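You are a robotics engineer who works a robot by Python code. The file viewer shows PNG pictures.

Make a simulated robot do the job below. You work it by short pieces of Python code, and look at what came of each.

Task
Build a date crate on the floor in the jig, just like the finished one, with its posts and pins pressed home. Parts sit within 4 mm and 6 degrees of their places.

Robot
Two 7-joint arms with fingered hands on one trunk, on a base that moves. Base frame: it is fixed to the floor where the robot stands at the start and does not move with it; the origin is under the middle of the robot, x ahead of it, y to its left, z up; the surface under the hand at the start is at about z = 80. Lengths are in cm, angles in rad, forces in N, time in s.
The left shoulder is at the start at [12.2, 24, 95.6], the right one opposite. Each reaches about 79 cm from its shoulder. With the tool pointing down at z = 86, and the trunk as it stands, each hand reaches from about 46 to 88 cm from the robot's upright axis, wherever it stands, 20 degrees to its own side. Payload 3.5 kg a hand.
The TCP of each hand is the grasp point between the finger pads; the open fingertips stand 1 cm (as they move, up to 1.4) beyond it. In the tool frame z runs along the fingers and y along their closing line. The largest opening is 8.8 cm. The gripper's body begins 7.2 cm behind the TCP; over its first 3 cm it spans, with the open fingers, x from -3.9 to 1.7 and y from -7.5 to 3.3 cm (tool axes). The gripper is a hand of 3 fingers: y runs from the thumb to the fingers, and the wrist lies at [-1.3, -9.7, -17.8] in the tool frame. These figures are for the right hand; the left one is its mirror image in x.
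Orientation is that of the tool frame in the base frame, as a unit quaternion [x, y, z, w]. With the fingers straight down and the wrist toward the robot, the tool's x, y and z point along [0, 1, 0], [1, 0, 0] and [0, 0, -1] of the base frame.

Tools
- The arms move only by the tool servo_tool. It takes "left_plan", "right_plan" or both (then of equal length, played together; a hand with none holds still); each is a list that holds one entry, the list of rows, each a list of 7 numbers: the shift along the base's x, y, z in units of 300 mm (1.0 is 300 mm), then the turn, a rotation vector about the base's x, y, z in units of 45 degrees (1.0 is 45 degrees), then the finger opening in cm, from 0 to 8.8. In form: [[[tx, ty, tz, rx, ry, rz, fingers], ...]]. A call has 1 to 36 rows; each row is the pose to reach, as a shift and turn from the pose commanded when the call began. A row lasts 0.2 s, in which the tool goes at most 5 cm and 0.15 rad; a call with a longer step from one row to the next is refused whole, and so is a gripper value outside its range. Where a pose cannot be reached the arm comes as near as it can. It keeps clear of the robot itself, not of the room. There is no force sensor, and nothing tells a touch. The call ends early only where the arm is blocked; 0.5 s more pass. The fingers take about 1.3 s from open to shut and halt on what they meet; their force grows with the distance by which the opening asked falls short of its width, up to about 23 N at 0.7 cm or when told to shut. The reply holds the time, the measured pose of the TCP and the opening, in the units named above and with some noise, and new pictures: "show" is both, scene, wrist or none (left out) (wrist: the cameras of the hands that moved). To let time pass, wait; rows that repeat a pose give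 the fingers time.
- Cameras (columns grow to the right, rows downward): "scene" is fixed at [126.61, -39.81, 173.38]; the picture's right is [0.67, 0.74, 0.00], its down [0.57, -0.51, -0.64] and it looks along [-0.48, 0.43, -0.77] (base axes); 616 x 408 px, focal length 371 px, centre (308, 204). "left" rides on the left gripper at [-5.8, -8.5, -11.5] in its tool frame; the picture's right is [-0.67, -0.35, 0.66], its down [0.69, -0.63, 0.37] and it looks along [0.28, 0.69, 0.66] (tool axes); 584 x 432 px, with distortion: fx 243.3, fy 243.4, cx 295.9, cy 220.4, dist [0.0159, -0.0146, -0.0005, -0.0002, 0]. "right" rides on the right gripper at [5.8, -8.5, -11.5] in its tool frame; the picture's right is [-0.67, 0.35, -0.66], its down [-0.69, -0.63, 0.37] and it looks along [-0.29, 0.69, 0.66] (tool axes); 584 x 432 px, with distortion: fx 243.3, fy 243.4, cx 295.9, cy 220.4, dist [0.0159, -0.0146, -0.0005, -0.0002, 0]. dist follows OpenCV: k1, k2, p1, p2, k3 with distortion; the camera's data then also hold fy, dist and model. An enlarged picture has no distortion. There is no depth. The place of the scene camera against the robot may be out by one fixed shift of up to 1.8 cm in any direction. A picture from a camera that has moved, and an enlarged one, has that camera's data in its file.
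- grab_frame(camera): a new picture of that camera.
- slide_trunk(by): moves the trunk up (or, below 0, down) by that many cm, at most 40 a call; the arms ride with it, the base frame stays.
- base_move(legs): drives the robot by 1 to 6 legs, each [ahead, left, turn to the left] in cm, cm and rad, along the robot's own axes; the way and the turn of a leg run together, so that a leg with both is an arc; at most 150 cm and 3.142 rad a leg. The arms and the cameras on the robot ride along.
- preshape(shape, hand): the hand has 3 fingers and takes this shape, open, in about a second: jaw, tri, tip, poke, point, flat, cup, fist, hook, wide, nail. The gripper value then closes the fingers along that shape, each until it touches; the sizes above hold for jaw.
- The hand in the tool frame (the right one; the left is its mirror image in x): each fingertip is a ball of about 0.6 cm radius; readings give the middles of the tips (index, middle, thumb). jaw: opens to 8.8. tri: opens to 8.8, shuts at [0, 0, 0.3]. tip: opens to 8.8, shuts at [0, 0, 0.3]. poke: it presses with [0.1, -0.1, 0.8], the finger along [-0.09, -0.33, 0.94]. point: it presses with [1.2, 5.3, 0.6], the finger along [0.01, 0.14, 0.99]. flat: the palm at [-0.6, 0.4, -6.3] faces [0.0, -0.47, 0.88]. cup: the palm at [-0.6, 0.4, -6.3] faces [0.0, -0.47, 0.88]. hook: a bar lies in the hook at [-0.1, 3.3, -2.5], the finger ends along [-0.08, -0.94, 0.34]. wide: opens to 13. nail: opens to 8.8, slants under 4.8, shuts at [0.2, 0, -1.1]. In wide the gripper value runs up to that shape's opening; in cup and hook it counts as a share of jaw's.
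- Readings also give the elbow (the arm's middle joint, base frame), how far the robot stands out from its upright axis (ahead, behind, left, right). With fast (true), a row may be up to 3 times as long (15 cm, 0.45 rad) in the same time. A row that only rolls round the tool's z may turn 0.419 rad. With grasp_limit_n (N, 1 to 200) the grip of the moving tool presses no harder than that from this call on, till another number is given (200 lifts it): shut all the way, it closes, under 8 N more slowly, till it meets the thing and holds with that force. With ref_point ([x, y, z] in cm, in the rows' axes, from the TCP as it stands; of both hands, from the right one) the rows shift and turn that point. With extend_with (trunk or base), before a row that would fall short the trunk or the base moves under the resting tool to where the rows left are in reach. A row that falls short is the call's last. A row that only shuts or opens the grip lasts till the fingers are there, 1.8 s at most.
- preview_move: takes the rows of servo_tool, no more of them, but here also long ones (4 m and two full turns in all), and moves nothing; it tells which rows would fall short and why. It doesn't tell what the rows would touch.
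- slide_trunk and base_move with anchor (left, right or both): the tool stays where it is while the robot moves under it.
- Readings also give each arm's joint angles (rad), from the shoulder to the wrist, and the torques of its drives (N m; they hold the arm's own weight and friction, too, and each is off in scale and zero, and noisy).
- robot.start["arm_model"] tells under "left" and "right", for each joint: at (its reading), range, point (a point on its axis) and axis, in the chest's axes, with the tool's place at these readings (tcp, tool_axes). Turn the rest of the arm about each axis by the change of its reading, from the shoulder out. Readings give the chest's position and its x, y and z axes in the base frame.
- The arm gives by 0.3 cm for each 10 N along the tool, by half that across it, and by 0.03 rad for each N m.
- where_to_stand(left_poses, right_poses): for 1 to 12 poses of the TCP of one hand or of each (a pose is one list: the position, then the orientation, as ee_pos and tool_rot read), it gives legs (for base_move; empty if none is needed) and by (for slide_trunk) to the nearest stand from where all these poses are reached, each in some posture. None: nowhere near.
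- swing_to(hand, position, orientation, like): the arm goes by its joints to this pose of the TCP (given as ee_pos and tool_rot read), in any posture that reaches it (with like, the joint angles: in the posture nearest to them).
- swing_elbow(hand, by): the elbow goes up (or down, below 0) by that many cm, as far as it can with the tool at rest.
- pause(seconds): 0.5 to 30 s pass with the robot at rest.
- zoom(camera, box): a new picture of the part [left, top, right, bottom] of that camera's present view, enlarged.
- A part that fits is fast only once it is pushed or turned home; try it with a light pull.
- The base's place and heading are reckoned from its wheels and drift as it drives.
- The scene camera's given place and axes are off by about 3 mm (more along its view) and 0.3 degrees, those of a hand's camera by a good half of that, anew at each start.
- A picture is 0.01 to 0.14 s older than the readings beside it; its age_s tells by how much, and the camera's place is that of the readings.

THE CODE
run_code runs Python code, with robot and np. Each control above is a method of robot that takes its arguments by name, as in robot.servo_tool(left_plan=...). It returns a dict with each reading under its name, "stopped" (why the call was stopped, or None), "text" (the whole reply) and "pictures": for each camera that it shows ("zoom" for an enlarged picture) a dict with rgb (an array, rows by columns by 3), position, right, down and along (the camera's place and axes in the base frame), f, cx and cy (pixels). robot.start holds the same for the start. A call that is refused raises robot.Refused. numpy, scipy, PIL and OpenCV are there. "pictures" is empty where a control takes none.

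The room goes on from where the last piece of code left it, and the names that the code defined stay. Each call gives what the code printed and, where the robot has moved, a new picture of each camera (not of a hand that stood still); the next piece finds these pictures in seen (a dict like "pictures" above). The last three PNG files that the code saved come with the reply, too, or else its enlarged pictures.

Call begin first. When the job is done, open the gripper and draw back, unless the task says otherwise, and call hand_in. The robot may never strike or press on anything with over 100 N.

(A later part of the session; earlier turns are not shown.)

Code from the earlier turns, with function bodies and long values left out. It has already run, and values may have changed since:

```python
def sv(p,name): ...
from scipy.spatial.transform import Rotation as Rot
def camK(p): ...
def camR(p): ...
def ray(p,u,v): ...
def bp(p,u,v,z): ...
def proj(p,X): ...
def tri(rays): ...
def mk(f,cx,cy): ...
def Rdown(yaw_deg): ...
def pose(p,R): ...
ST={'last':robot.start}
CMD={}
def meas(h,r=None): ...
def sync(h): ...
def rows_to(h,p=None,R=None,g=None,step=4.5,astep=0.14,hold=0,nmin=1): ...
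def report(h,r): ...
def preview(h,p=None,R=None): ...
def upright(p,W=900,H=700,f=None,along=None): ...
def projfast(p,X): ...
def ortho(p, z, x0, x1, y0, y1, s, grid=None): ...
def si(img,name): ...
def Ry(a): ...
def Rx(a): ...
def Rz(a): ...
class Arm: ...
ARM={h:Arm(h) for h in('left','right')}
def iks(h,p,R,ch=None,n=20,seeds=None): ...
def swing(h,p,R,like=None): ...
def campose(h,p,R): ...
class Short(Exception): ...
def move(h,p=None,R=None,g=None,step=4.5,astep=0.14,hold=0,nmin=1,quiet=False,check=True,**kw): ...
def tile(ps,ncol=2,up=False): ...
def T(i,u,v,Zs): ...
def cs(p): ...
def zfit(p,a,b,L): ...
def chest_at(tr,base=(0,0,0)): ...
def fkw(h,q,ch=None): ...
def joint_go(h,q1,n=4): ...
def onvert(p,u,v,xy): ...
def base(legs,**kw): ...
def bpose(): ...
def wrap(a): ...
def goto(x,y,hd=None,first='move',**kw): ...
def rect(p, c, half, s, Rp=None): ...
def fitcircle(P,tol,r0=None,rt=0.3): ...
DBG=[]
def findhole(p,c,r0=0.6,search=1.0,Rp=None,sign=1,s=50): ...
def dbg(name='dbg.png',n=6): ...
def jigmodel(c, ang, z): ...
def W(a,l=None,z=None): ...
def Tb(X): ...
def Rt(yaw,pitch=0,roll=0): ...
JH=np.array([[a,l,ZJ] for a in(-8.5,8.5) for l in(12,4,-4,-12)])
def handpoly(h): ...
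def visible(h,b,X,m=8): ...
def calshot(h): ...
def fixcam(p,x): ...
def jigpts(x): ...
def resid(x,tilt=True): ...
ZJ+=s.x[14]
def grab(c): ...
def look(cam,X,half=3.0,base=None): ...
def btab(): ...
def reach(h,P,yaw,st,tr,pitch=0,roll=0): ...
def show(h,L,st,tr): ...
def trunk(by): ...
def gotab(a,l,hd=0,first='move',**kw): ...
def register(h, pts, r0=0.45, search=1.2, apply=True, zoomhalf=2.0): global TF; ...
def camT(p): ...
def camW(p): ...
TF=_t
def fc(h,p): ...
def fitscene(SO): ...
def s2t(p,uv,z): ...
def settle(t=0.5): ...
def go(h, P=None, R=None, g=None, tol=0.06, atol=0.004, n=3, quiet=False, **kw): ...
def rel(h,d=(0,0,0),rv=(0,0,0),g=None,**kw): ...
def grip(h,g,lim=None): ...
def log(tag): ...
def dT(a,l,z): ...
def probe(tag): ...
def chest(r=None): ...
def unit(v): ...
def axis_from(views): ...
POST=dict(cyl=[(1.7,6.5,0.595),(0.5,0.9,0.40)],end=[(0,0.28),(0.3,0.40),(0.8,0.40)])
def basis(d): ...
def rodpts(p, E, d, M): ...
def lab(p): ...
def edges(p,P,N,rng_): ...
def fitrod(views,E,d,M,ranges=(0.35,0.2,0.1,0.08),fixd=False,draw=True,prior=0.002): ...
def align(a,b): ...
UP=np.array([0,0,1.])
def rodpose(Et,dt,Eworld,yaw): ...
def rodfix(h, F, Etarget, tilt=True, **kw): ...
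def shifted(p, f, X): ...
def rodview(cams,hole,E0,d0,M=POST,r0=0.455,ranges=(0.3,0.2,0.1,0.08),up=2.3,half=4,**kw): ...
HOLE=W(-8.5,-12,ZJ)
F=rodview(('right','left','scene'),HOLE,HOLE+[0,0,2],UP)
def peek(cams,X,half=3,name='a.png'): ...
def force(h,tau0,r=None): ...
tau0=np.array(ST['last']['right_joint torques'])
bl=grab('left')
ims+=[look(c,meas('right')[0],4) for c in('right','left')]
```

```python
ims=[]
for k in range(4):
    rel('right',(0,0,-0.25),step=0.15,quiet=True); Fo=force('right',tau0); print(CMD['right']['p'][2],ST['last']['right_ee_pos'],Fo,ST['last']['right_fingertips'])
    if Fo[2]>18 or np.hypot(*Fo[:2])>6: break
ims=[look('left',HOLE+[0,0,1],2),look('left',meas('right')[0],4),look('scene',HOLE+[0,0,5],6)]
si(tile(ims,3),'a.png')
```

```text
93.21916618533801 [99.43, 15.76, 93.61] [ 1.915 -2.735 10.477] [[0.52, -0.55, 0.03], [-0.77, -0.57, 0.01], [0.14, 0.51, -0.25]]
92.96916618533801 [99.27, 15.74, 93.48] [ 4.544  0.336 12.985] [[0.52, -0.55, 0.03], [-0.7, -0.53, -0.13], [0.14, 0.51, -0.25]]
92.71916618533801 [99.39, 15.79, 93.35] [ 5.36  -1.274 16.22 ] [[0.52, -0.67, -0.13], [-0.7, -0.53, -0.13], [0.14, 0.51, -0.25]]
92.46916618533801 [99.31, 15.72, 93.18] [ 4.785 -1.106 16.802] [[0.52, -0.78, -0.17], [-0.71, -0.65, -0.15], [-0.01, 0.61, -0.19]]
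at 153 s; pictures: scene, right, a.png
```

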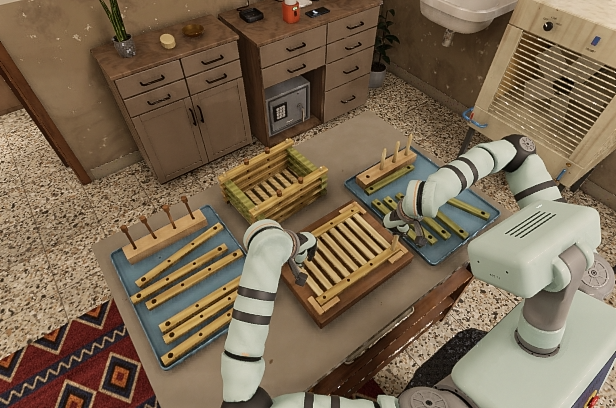

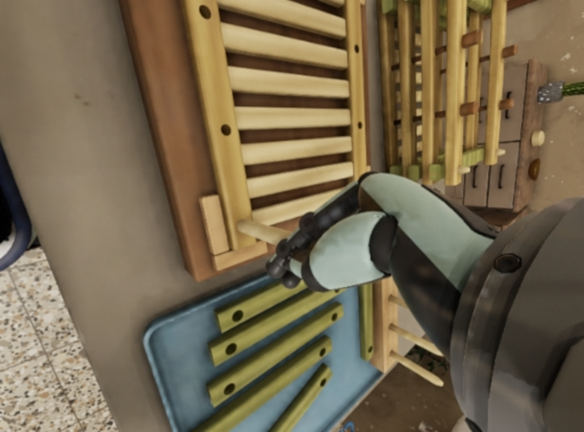

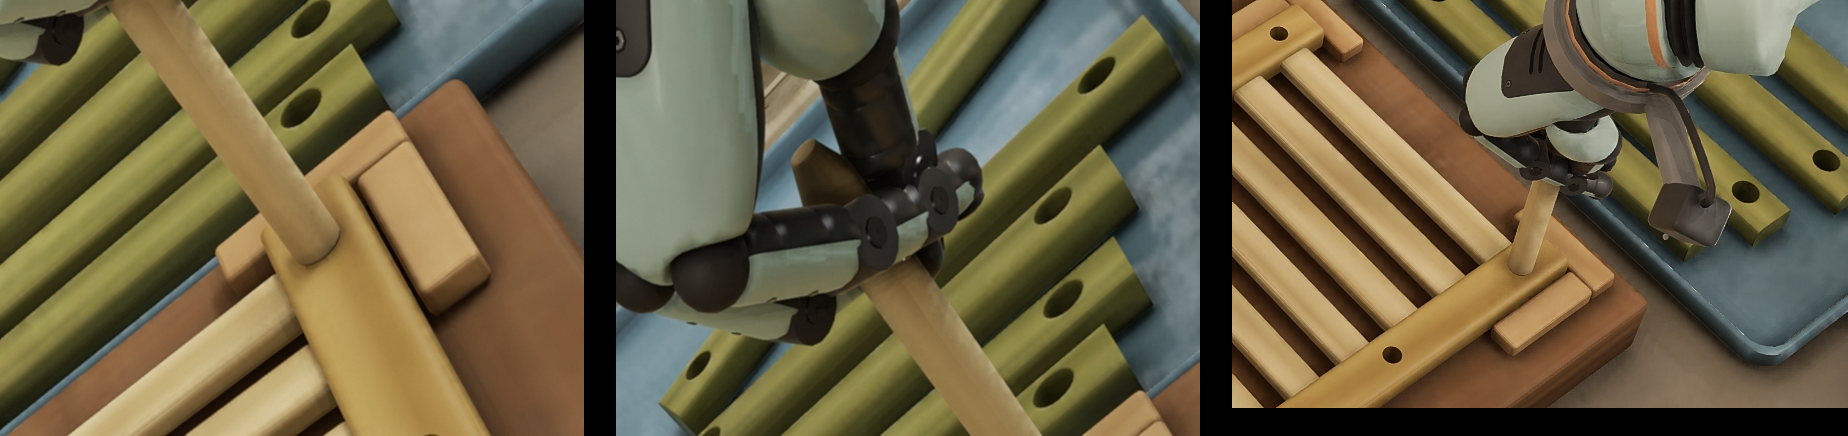

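```python
rel('right',(0,0,0.8),step=0.2,quiet=True); print(CMD['right']['p'][2],force('right',tau0),ST['last']['right_fingertips'])
grip('right',0,lim=1); settle(1); print(force('right',tau0),ST['last']['right_fingertips'])
ims=[look('left',HOLE+[0,0,5],6)]
for k in range(2):
    rel('right',(0,0,0.5),step=0.15,quiet=True); Fo=force('right',tau0); print(CMD['right']['p'][2],ST['last']['right_ee_pos'],Fo,ST['last']['right_fingertips'])
    ims.append(look('left',HOLE+[0,0,5],6))
si(tile(ims,3),'a.png')
```

```text
93.26916618533801 [ 0.832 -0.544 -1.477] [[0.52, -0.57, -0.01], [-0.77, -0.54, 0.02], [0.21, 0.83, -0.33]]
right grip 0.0 [[0.53, -0.51, 0.03], [-0.91, -0.21, 0.12], [0.17, 0.72, -0.16]]
[-1.585 -1.42   1.102] [[0.53, -0.51, 0.03], [-0.91, -0.21, 0.12], [0.18, 0.72, -0.31]]
93.76916618533801 [99.32, 15.8, 93.71] [ 0.156 -1.485 -0.983] [[0.53, -0.51, 0.03], [-0.79, -0.26, 0.01], [0.18, 0.72, -0.31]]
94.26916618533801 [99.45, 15.77, 94.26] [ 0.821 -0.303 -1.738] [[0.53, -0.51, 0.03], [-0.79, -0.26, 0.01], [0.18, 0.72, -0.31]]
at 158 s; pictures: scene, right, a.png
```

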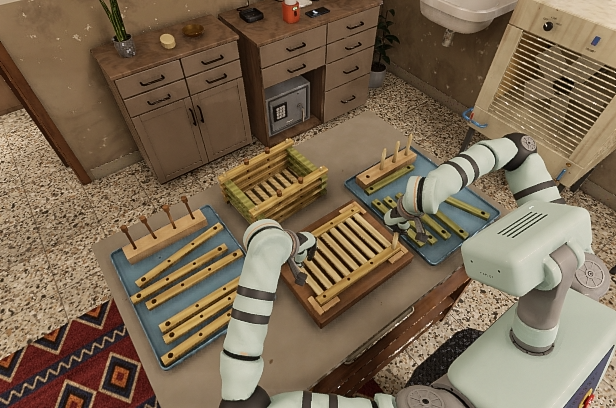

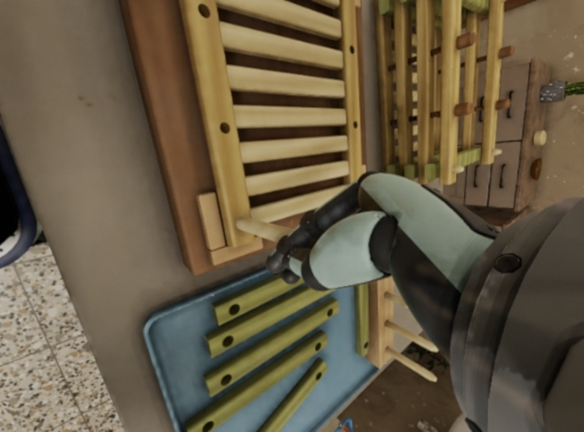

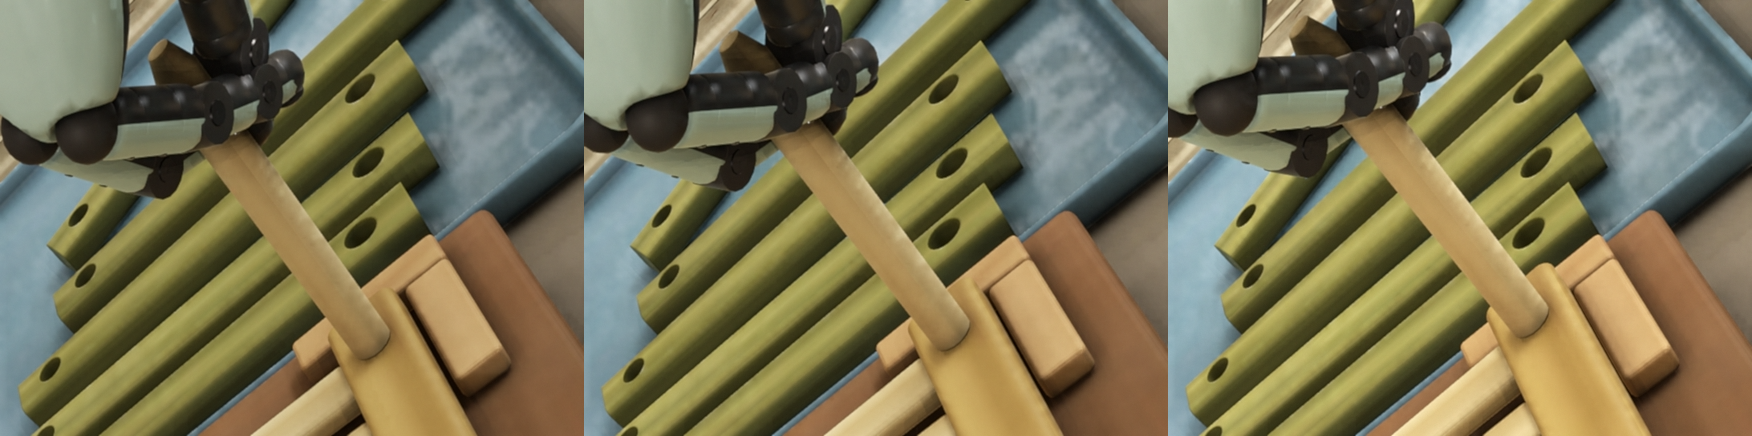

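```python
rel('right',(0,0,-1.0),step=0.15,quiet=True); print(CMD['right']['p'][2],force('right',tau0),ST['last']['right_fingertips'])
ims=[look('left',HOLE+[0,0,5],6)]
register('left',JH,apply=False); DBG.clear()
move('left',W(-8.5,4,94),Rt(-80),g=0.0)
move('left',W(-8.5,0.5,88.5),Rt(-80),step=2)
print(ST['last']['left_fingertips'],ST['last']['left_joint angles'])
ims+=[look('left',HOLE+[0,0,3],8),look('right',W(-8.5,-3,89),8)]
si(tile(ims,3),'a.png')
```

```text
93.26916618533801 [-1.603 -1.434  1.884] [[0.53, -0.51, 0.03], [-0.79, -0.26, 0.01], [0.18, 0.72, -0.31]]
left n 4 change [-0.198  0.005  0.018] res 0.028520827984387154 scale 1.0020014291398536
left t=160.8 pos=[97.42 -1.18 94.  ] err=[-0.059  0.124  0.   ] roterr=[ 0.002 -0.004  0.007] grip=0.0 stopped=None
left t=163.5 pos=[97.81  2.05 88.59] err=[ 0.146 -0.141  0.09 ] roterr=[-0.002 -0.    -0.003] grip=0.0 stopped=None
[[-0.48, -0.02, 0.2], [1.02, 0.11, 0.15], [0.2, 0.19, 0.01]] [1.374, 0.965, -0.634, 2.087, 2.063, -1.592, 0.408]
at 164 s; pictures: scene, right, left, a.png
```

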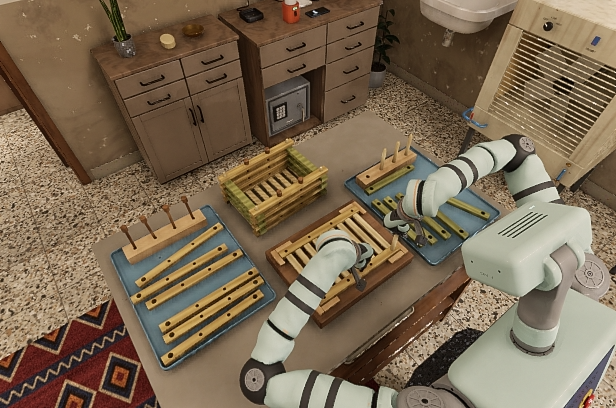

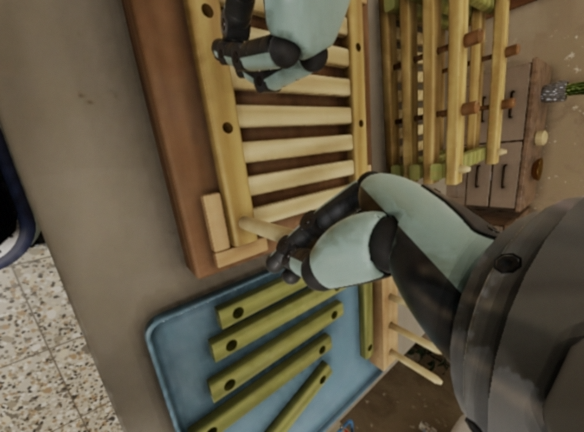

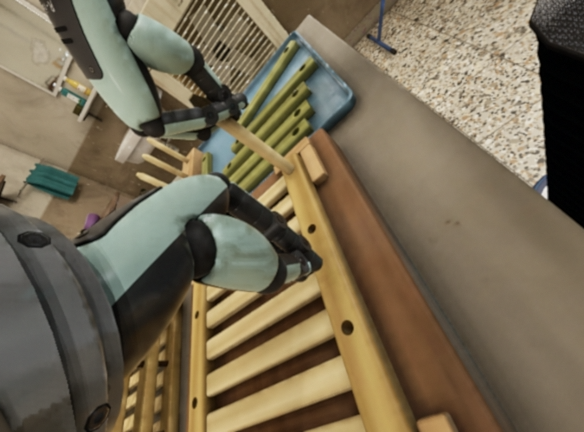

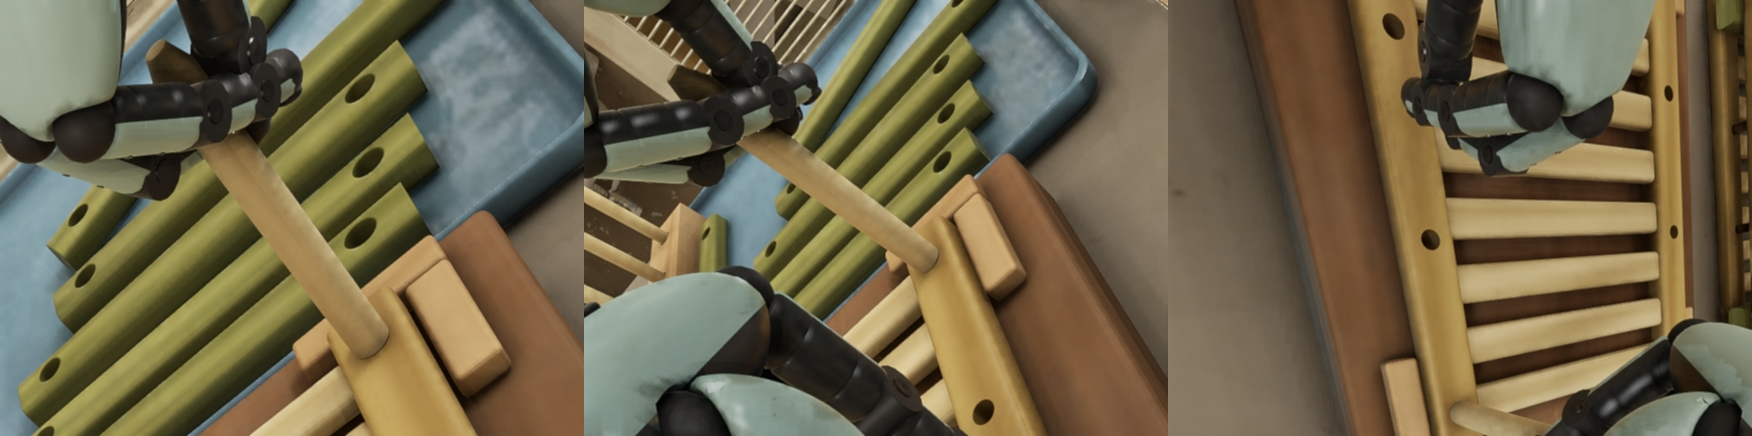

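```python
move('left',W(-8.7,-1.8,87.0),Rt(-80),step=1)
tauL=np.array(ST['last']['left_joint torques'])
for k in range(8):
    rel('left',(0,0,-0.25),step=0.15,quiet=True); Fo=force('left',tauL); print('L',CMD['left']['p'][2],ST['last']['left_ee_pos'],Fo,ST['last']['left_fingertips'])
    if Fo[2]>8: break
ims=[look('left',HOLE+[0,0,3],6)]
for k in range(2):
    rel('right',(0,0,0.4),step=0.1,quiet=True); Fo=force('right',tau0); print('R',CMD['right']['p'][2],ST['last']['right_ee_pos'],Fo,ST['last']['right_fingertips'],'L',force('left',tauL))
    ims.append(look('left',HOLE+[0,0,3],6))
    if Fo[2]<-12: break
si(tile(ims,3),'a.png')
```

```text
left t=165.1 pos=[98.17  4.56 86.97] err=[ 0.184  0.083 -0.03 ] roterr=[-0.002 -0.    -0.003] grip=0.0 stopped=None
L 86.75 [98.09, 4.53, 86.59] [-0.503  2.177  0.799] [[-0.54, -0.11, 0.27], [0.55, 0.14, 0.32], [0.04, 0.26, 0.12]]
L 86.5 [98.23, 4.43, 86.5] [ 0.231 -0.673  1.225] [[-0.54, -0.11, 0.27], [0.55, 0.14, 0.32], [0.04, 0.26, 0.12]]
L 86.25 [98.25, 4.45, 86.46] [-1.988  4.219  8.654] [[-0.54, -0.11, 0.27], [0.71, 0.12, 0.2], [0.04, 0.26, 0.12]]
R 93.66916618533801 [99.43, 15.89, 93.43] [-3.882 -1.784 -7.058] [[0.55, -0.5, 0.01], [-0.79, -0.26, 0.01], [0.18, 0.72, -0.31]] L [-1.333  1.944  6.926]
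R 94.06916618533802 [99.42, 15.79, 94.13] [ 1.501 -0.116 -1.237] [[0.46, -0.51, 0.02], [-0.83, -0.26, 0.11], [0.18, 0.72, -0.31]] L [-1.239  1.977  7.351]
at 169 s; pictures: scene, right, left, a.png
```

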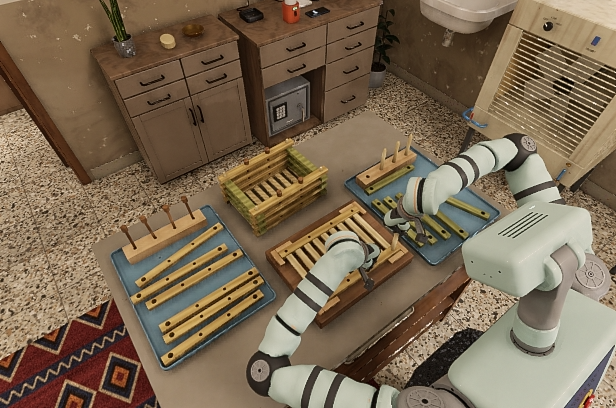

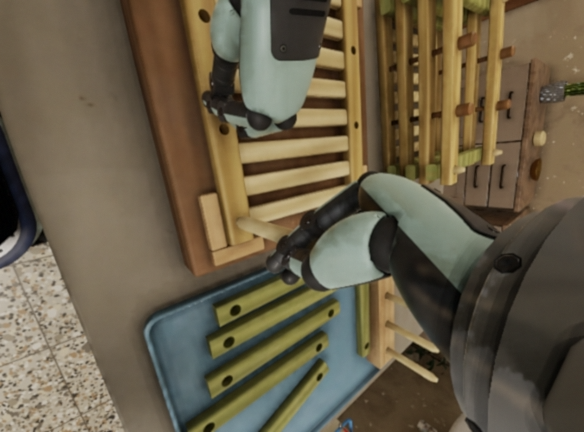

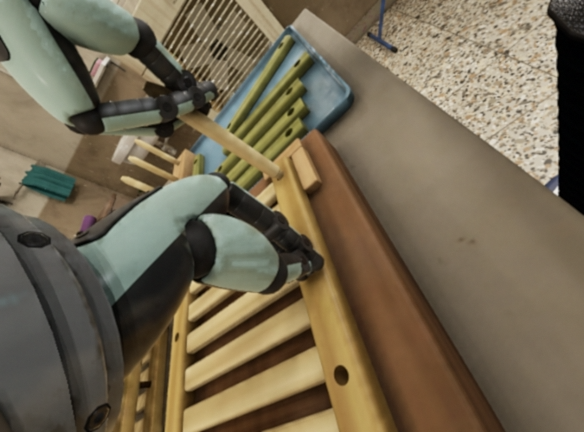

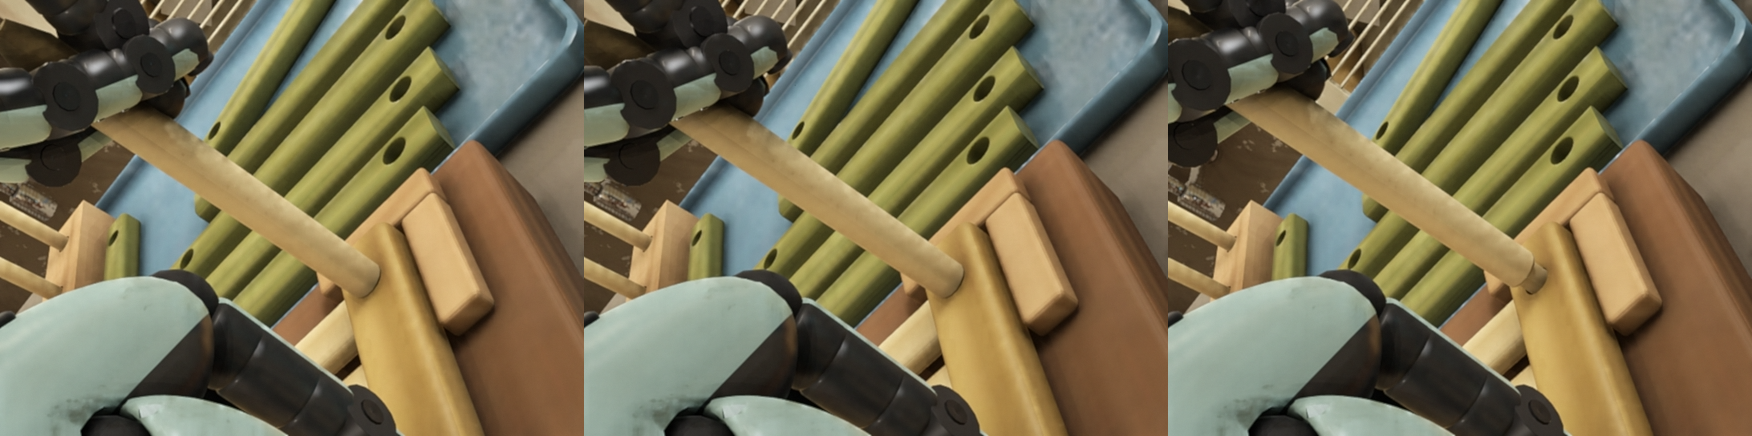

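```python
rel('right',(0,0,-1.1),step=0.15,quiet=True); print('R',CMD['right']['p'][2],force('right',tau0),ST['last']['right_fingertips'])
rel('left',(0,0,3),step=1)
move('left',W(-4,12,97),Rt(-72))
for shp in('hook','cup','flat','wide','tip','nail','poke','fist','jaw'):
    r=robot.preshape(shape=shp,hand='left'); ST['last']=r; print(shp,r['left_grip_width'],r['left_fingertips'])
    if shp in('hook','cup','tip','nail'):
        for g in(4,1.2):
            r=move('left',g=g,quiet=True,check=False); print('    ',g,r['left_grip_width'],r['left_fingertips'])
CMD['left']['g']=8.8
V=peek(('left',),HOLE+[0,0,5],7)
```

```text
R 92.96916618533803 [ 0.919 -1.015  8.447] [[0.46, -0.51, 0.02], [-0.78, -0.38, 0.06], [0.12, 0.72, -0.23]]
left t=172.3 pos=[98.13  4.4  89.27] err=[ 0.144 -0.077  0.02 ] roterr=[-0.002 -0.    -0.001] grip=0.0 stopped=None
left t=174.1 pos=[92.62 -9.06 97.04] err=[ 0.059 -0.005  0.04 ] roterr=[ 0.003 -0.004 -0.001] grip=0.0 stopped=None
hook 4.0 [[-0.68, 2.98, -1.37], [0.99, 3.21, -0.7], [-4.02, 4.13, -3.52]]
     4 1.76 [[-0.61, 0.82, -2.98], [0.86, 0.82, -2.55], [-3.49, 4.32, -3.55]]
     1.2 0.59 [[-0.54, 0.26, -3.97], [0.91, 0.29, -3.77], [-4.19, 4.13, -3.59]]
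cup 5.35 [[-1.58, 8.08, -2.05], [0.77, 8.82, -1.38], [-4.65, 3.53, -3.03]]
     4 2.58 [[-1.45, 6.89, -0.97], [0.85, 7.56, -0.31], [-4.46, 3.42, -2.98]]
     1.2 0.44 [[-1.16, 5.03, -0.11], [0.82, 5.54, 0.55], [-4.26, 3.54, -3.04]]
flat 8.05 [[-1.02, 8.01, -1.93], [0.84, 8.58, -1.26], [-3.48, 4.64, -3.79]]
wide 10.8 [[-0.56, 6.97, -1.12], [0.92, 7.27, -1.13], [-1.02, -6.25, -0.7]]
tip 8.11 [[-0.13, 4.87, 0.11], [0.82, -0.14, -3.77], [-0.04, -5.18, 0.09]]
     4 4.09 [[0.08, 2.53, 0.34], [0.74, -0.32, -3.93], [0.01, -2.77, 0.31]]
     1.2 1.23 [[-0.05, 0.73, 0.11], [0.83, -0.29, -4.0], [-0.01, -0.72, 0.08]]
nail 8.23 [[-0.01, 4.79, 0.23], [0.83, -0.29, -4.0], [-0.06, -4.9, 0.24]]
     4 4.08 [[0.02, 2.58, -1.08], [0.83, -0.29, -4.0], [-0.08, -2.7, -0.99]]
     1.2 1.22 [[-0.2, 1.21, -1.15], [0.75, -0.25, -3.98], [-0.12, -1.3, -1.16]]
poke 0.03 [[-0.13, 0.43, 0.4], [0.82, -0.27, -3.56], [-1.1, 0.32, -3.15]]
fist 0.03 [[-0.37, -0.47, -4.49], [0.82, -0.69, -4.42], [-1.72, 1.92, -1.67]]
jaw 7.81 [[-0.61, 4.61, 0.4], [1.01, 4.12, 0.44], [-0.2, -4.61, 0.2]]
at 197 s; pictures: scene, right, left, a.png
```

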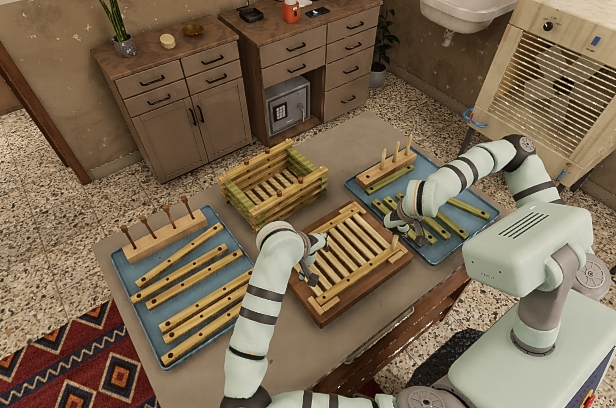

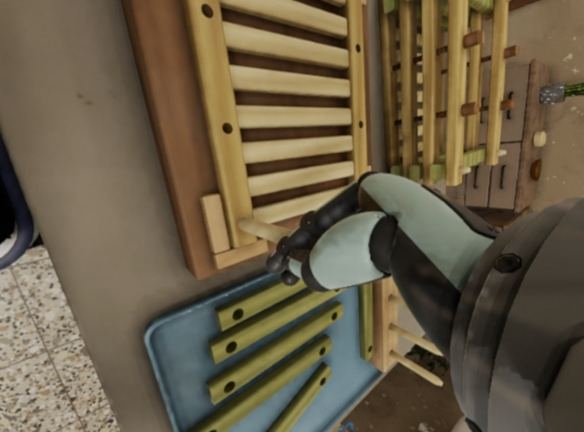

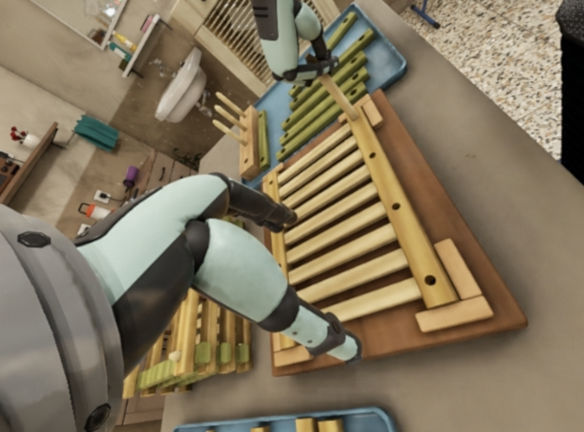

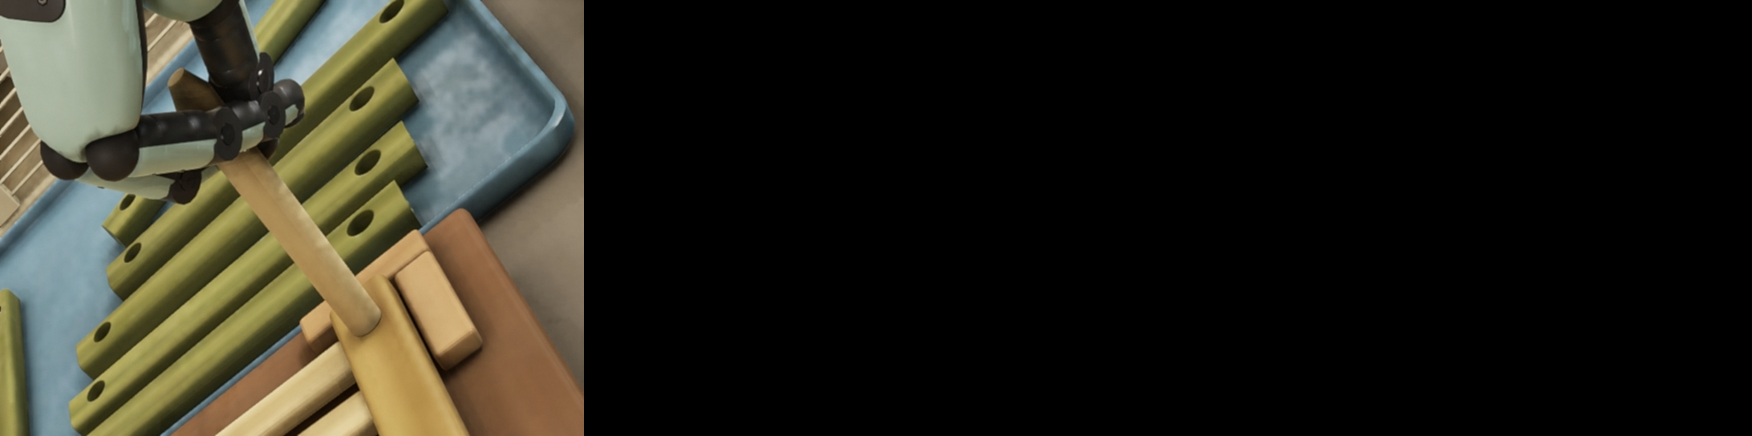

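```python
p,R=meas('right')
for n,x in [('cam',[5.8,-8.5,-11.5]),('wrist',[-1.3,-9.7,-17.8]),('knuckle',[1.2,3,-6]),('tip',[0.5,-0.5,0])]: print('right',n,Tb(p+R.apply(x)))
PL=W(-8.5,-12,89.0); RL=Rt(0,0,-72)
for n,x in [('cam',[-5.8,-8.5,-11.5]),('wrist',[1.3,-9.7,-17.8]),('knuckle',[-1.2,3,-6]),('low',[3.9,-3,-8])]: print('left',n,Tb(PL+RL.apply(x)))
for o in iks('left',PL,RL,seeds=[ST['last']['left_joint angles']],n=6): print(o[0],o[1],o[2],Tb(o[3]))
print(preview('left',PL-RL.apply([0,0,9]),RL))
```

```text
right cam [-16.899  -6.69  105.042]
right wrist [-12.794 -10.057 113.001]
right knuckle [-6.255 -8.426 96.835]
right tip [-10.121 -13.029  93.285]
left cam [-17.     -2.855  98.07 ]
left wrist [-18.2     5.331  93.264]
left knuckle [-5.5   -6.664 91.995]
left low [-11.5    -3.186  87.763]
[ 0.791  0.38  -0.511  2.3    0.77  -1.224  1.967] 0.21333804572592552 7.164466862681403 [-28.098  25.306  75.206]
every row is in reach
left fingertips at the last pose, as now bent (base frame): [[93.4, 6.8, 92.1], [93.1, 6.4, 90.8], [103.1, 5.9, 91.7]]
at 199 s; pictures: scene
```

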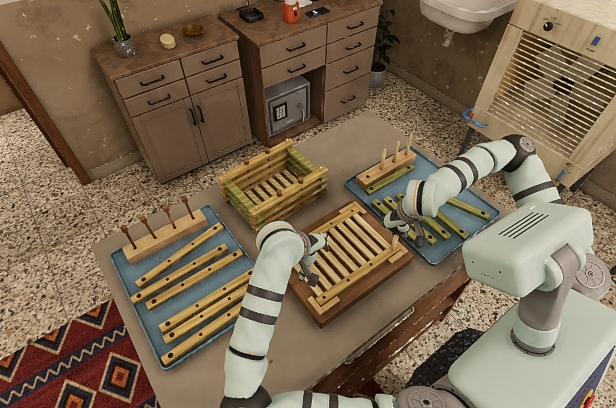

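```python
move('left',W(-8.7,2,92),Rt(-80),g=0.6)
move('left',g=0.0,check=False)
move('left',W(-8.7,-1.8,87.2),Rt(-80),step=1)
tauL=np.array(ST['last']['left_joint torques'])
for k in range(8):
    rel('left',(0,0,-0.25),step=0.15,quiet=True); Fo=force('left',tauL)
    if Fo[2]>8: break
print('L',CMD['left']['p'][2],Fo)
ims=[look('left',HOLE+[0,0,6],7)]
print('R',force('right',tau0))
R=CMD['right']['R']; yh=R.apply([0,1,0]); yh[2]=0; yh=unit(yh)
r=rel('right',-0.4*yh+[0,0,0.2],g=0.4,nmin=4,hold=3,grasp_limit_n=8); print(r['right_fingertips'],force('right',tau0),'L',force('left',tauL))
ims+=[look('left',HOLE+[0,0,6],7),look('right',meas('right')[0],4)]
si(tile(ims,3),'a.png')
```

```text
left t=202.9 pos=[97.84  0.71 92.1 ] err=[0.056 0.028 0.1  ] roterr=[ 0.004 -0.004  0.003] grip=1.13 stopped=None
left t=203.8 pos=[97.83  0.75 92.11] err=[0.046 0.068 0.11 ] roterr=[ 0.004 -0.004  0.003] grip=0.01 stopped=None
left t=205.7 pos=[98.16  4.44 87.07] err=[ 0.174 -0.037 -0.13 ] roterr=[ 0.002 -0.004  0.003] grip=0.01 stopped=None
L 86.2 [1.658 2.1   8.026]
R [ 0.121 -0.409  7.177]
right t=213.9 pos=[100.12  15.79  93.34] err=[ 0.462 -0.046  0.171] roterr=[-0.002  0.003  0.003] grip=0.65 stopped=None
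[[0.76, 1.14, 0.49], [-0.68, 2.0, 0.7], [0.01, -0.86, 0.18]] [-12.998  -4.053   7.998] L [-1.18   1.353  5.455]
at 214 s; pictures: scene, right, left, a.png
```

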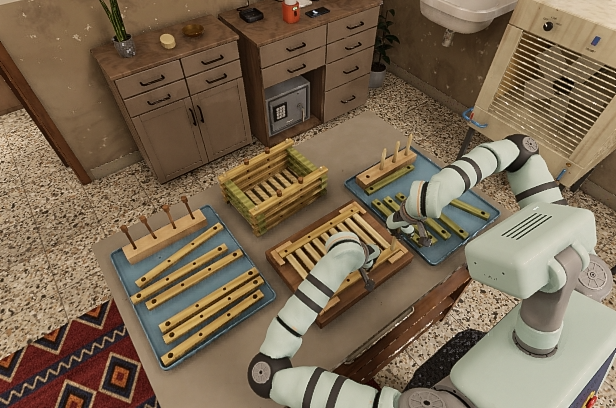

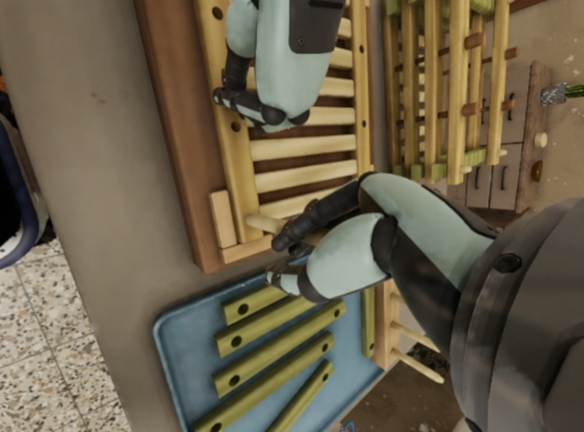

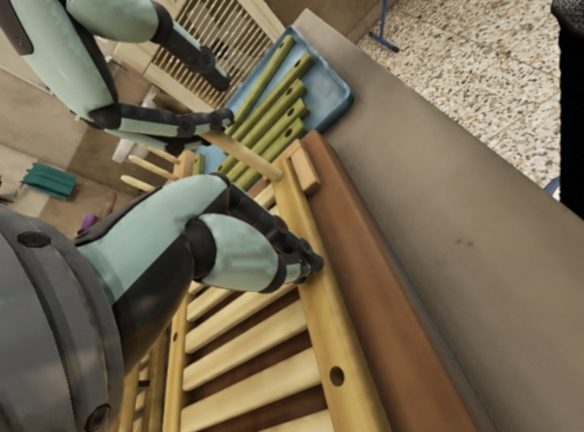

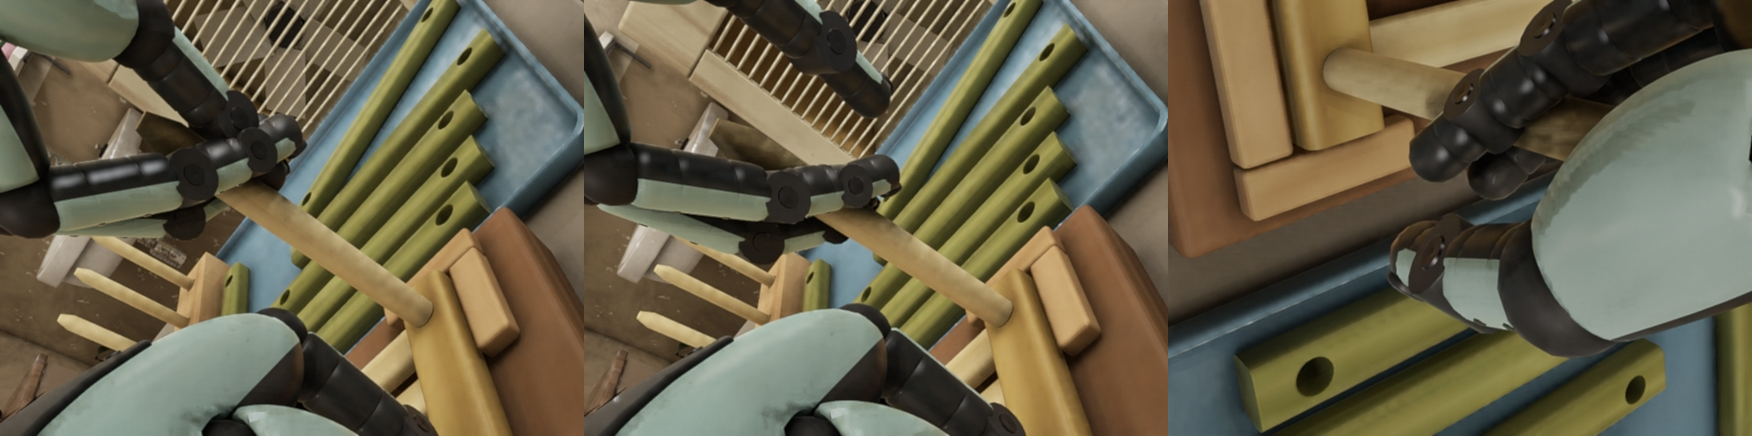

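```python
ims=[]
for g_,dz in((0.9,-0.3),(1.6,-0.2),(2.6,0.0)):
    r=rel('right',[0,0,dz],g=g_,nmin=3,quiet=True); Fo=force('right',tau0); print(g_,r['right_fingertips'],Fo,'L',force('left',tauL))
    ims.append(look('left',HOLE+[0,0,6],7))
    if np.hypot(*Fo[:2])>20: break
si(tile(ims,3),'a.png')
```

```text
0.9 [[0.72, 0.8, 0.26], [-0.84, 1.05, 0.28], [-0.01, -1.09, 0.17]] [-10.925  -0.455   8.916] L [-0.859  1.141  5.181]
1.6 [[0.68, 1.11, 0.14], [-0.81, 1.4, 0.34], [0.01, -1.48, 0.2]] [-16.635  -6.155  18.554] L [0.381 0.358 5.231]
2.6 [[0.69, 1.66, 0.28], [-0.82, 1.93, 0.35], [0.1, -1.77, 0.22]] [-18.276  -7.86   18.187] L [-2.425  2.003  3.447]
at 219 s; pictures: scene, right, a.png
```

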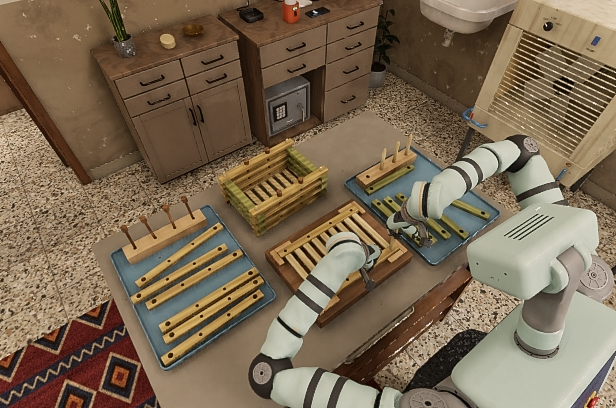

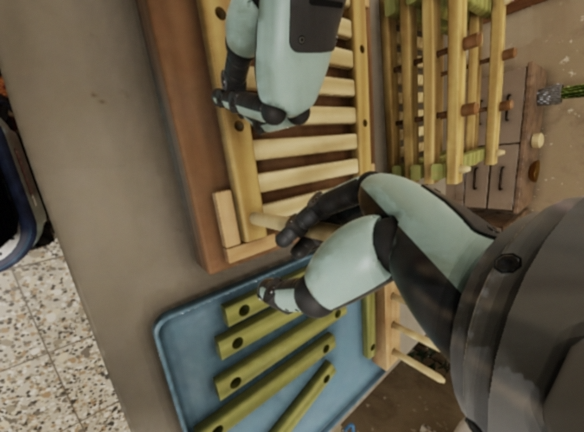

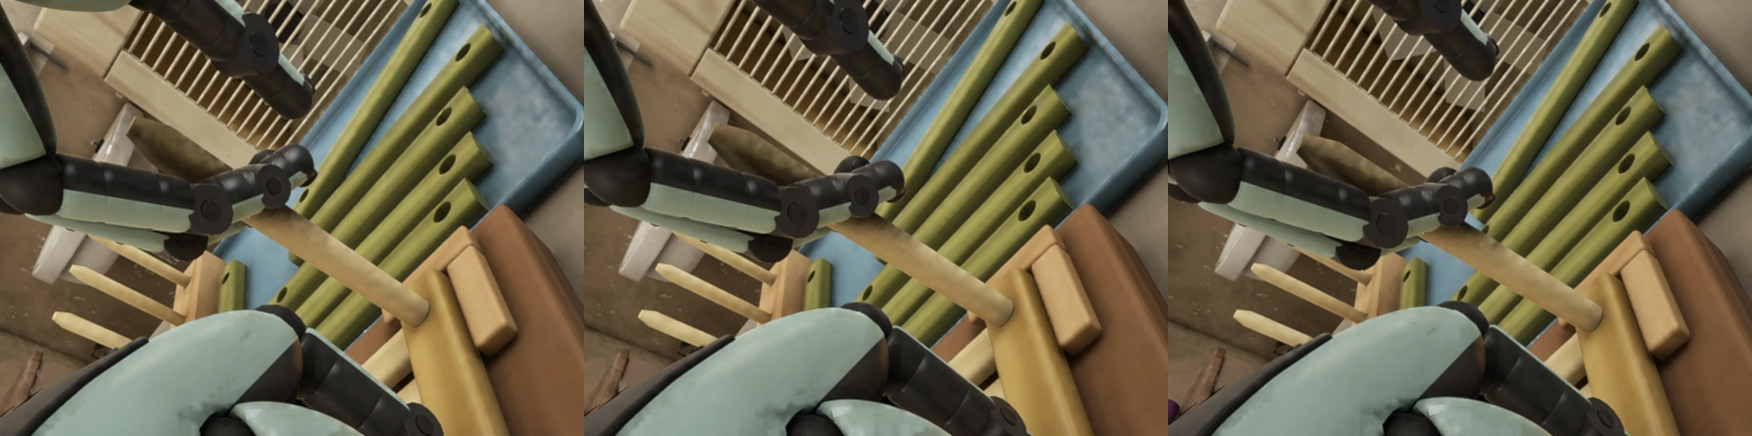

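```python
def unload(h,tau,target=(0,0,2),n=8,tol=3,gain=0.035,mx=0.4):
    for k in range(n):
        Fo=force(h,tau); e=Fo-np.array(target)
        print('  F',Fo)
        if np.linalg.norm(e)<tol: break
        d=e*gain; d*=min(1,mx/np.linalg.norm(d)); rel(h,dT(*d),quiet=True,check=False,nmin=2)
unload('right',tau0,gain=0.04,mx=0.6)
print(ST['last']['right_fingertips'],'L',force('left',tauL))
p,R=meas('right')
ims=[look('left',HOLE+[0,0,6],7),look('right',p,4),look('scene',p,6)]
si(tile(ims,3),'a.png')
F=fitrod(ims[:1]+[look('scene',HOLE+[0,0,3],5),look('right',HOLE+[0,0,2],3)],HOLE-[0,0,1.45],UP,dict(cyl=[(1.8,6,0.595)])); print(Tb(F['E']),Rz(-TF[2]).apply(F['d']),F['med'])
```

```text
F [-18.276  -7.86   18.187]
  F [-11.89   -4.848  12.05 ]
  F [-5.838 -2.034  2.248]
  F [-0.51   1.067  1.852]
[[0.74, 2.03, 0.37], [-0.8, 2.1, 0.28], [-0.03, -2.06, 0.21]] L [0.745 1.943 6.971]
code43:12: RuntimeWarning: invalid value encountered in sqrt
  m=sg*n*np.sqrt(1-(r/D)**2)+v*r/D; P.append(c+r*m);N.append(m);Wt.append(1.)
[ -9.718  -6.937 108.017] [-0.345  0.547  0.763] 0.0008849351411502867
at 223 s; pictures: scene, right, left, a.png
```

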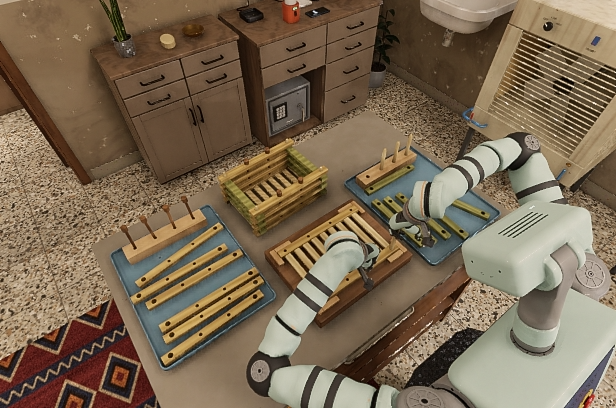

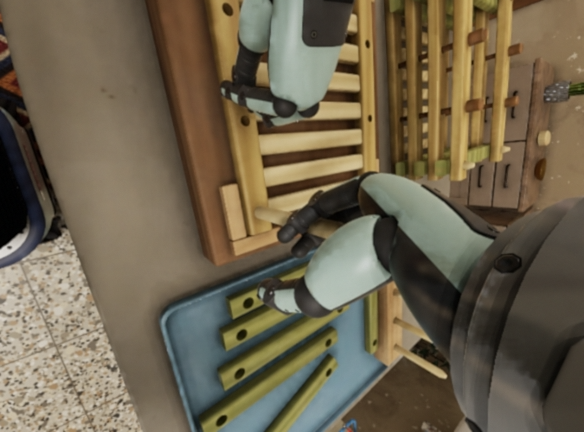

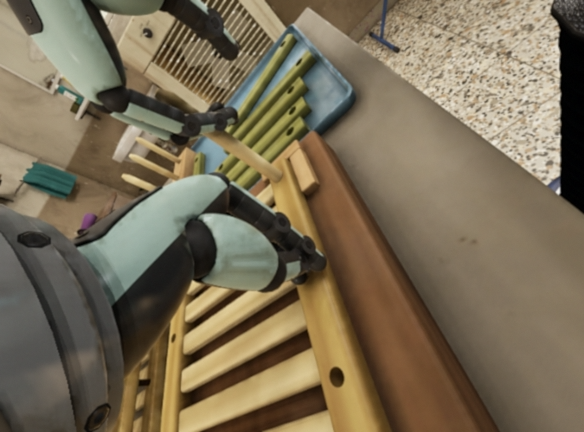

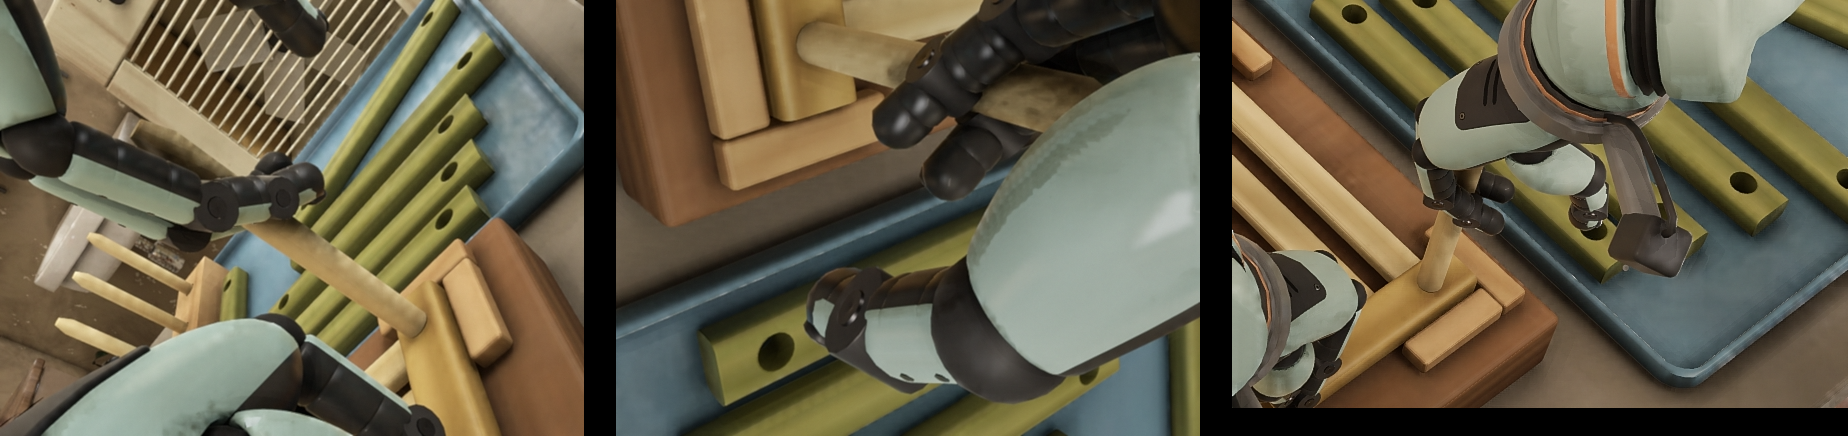

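```python
rel('left',(0,0,4),step=1)
move('left',W(8.5,-1.5,90),Rt(-72),step=3)
move('left',W(8.5,-1.5,87.2),Rt(-72),step=1)
tauL=np.array(ST['last']['left_joint torques'])
for k in range(8):
    rel('left',(0,0,-0.25),step=0.15,quiet=True); Fo=force('left',tauL)
    if Fo[2]>8: break
print('L',CMD['left']['p'][2],Fo,ST['last']['left_joint angles'])
ims=[look('left',HOLE+[0,0,6],7)]
for k in range(4):
    r=rel('right',-0.4*yh,nmin=3,quiet=True); Fo=force('right',tau0); print(k,r['right_fingertips'],Fo,'L',force('left',tauL))
    if k%2: ims.append(look('left',HOLE+[0,0,6],7))
    if np.hypot(*Fo[:2])>15: break
si(tile(ims,3),'a.png')
```

```text
left t=224.1 pos=[98.07  4.34 90.1 ] err=[ 0.084 -0.137 -0.1  ] roterr=[ 0.    -0.004  0.005] grip=0.01 stopped=None
left t=226.5 pos=[80.98  5.09 89.87] err=[ 0.186  0.001 -0.13 ] roterr=[ 0.001 -0.004 -0.005] grip=0.01 stopped=None
left t=228.9 pos=[81.03  5.09 87.25] err=[0.236 0.001 0.05 ] roterr=[ 0.001 -0.004 -0.   ] grip=0.01 stopped=None
L 85.7 [ 1.521 -0.782 10.003] [1.527, 0.668, -0.688, 1.326, 1.944, -1.59, 0.058]
0 [[0.8, 2.0, 0.37], [-0.69, 2.06, 0.32], [-0.03, -2.06, 0.21]] [ 6.528  1.387 -0.125] L [ 2.602  1.669 11.389]
1 [[0.73, 2.04, 0.34], [-0.69, 2.06, 0.32], [-0.03, -2.06, 0.21]] [15.585  4.73  -0.786] L [-2.617 -1.537  9.904]
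at 240 s; pictures: scene, right, left, a.png
```

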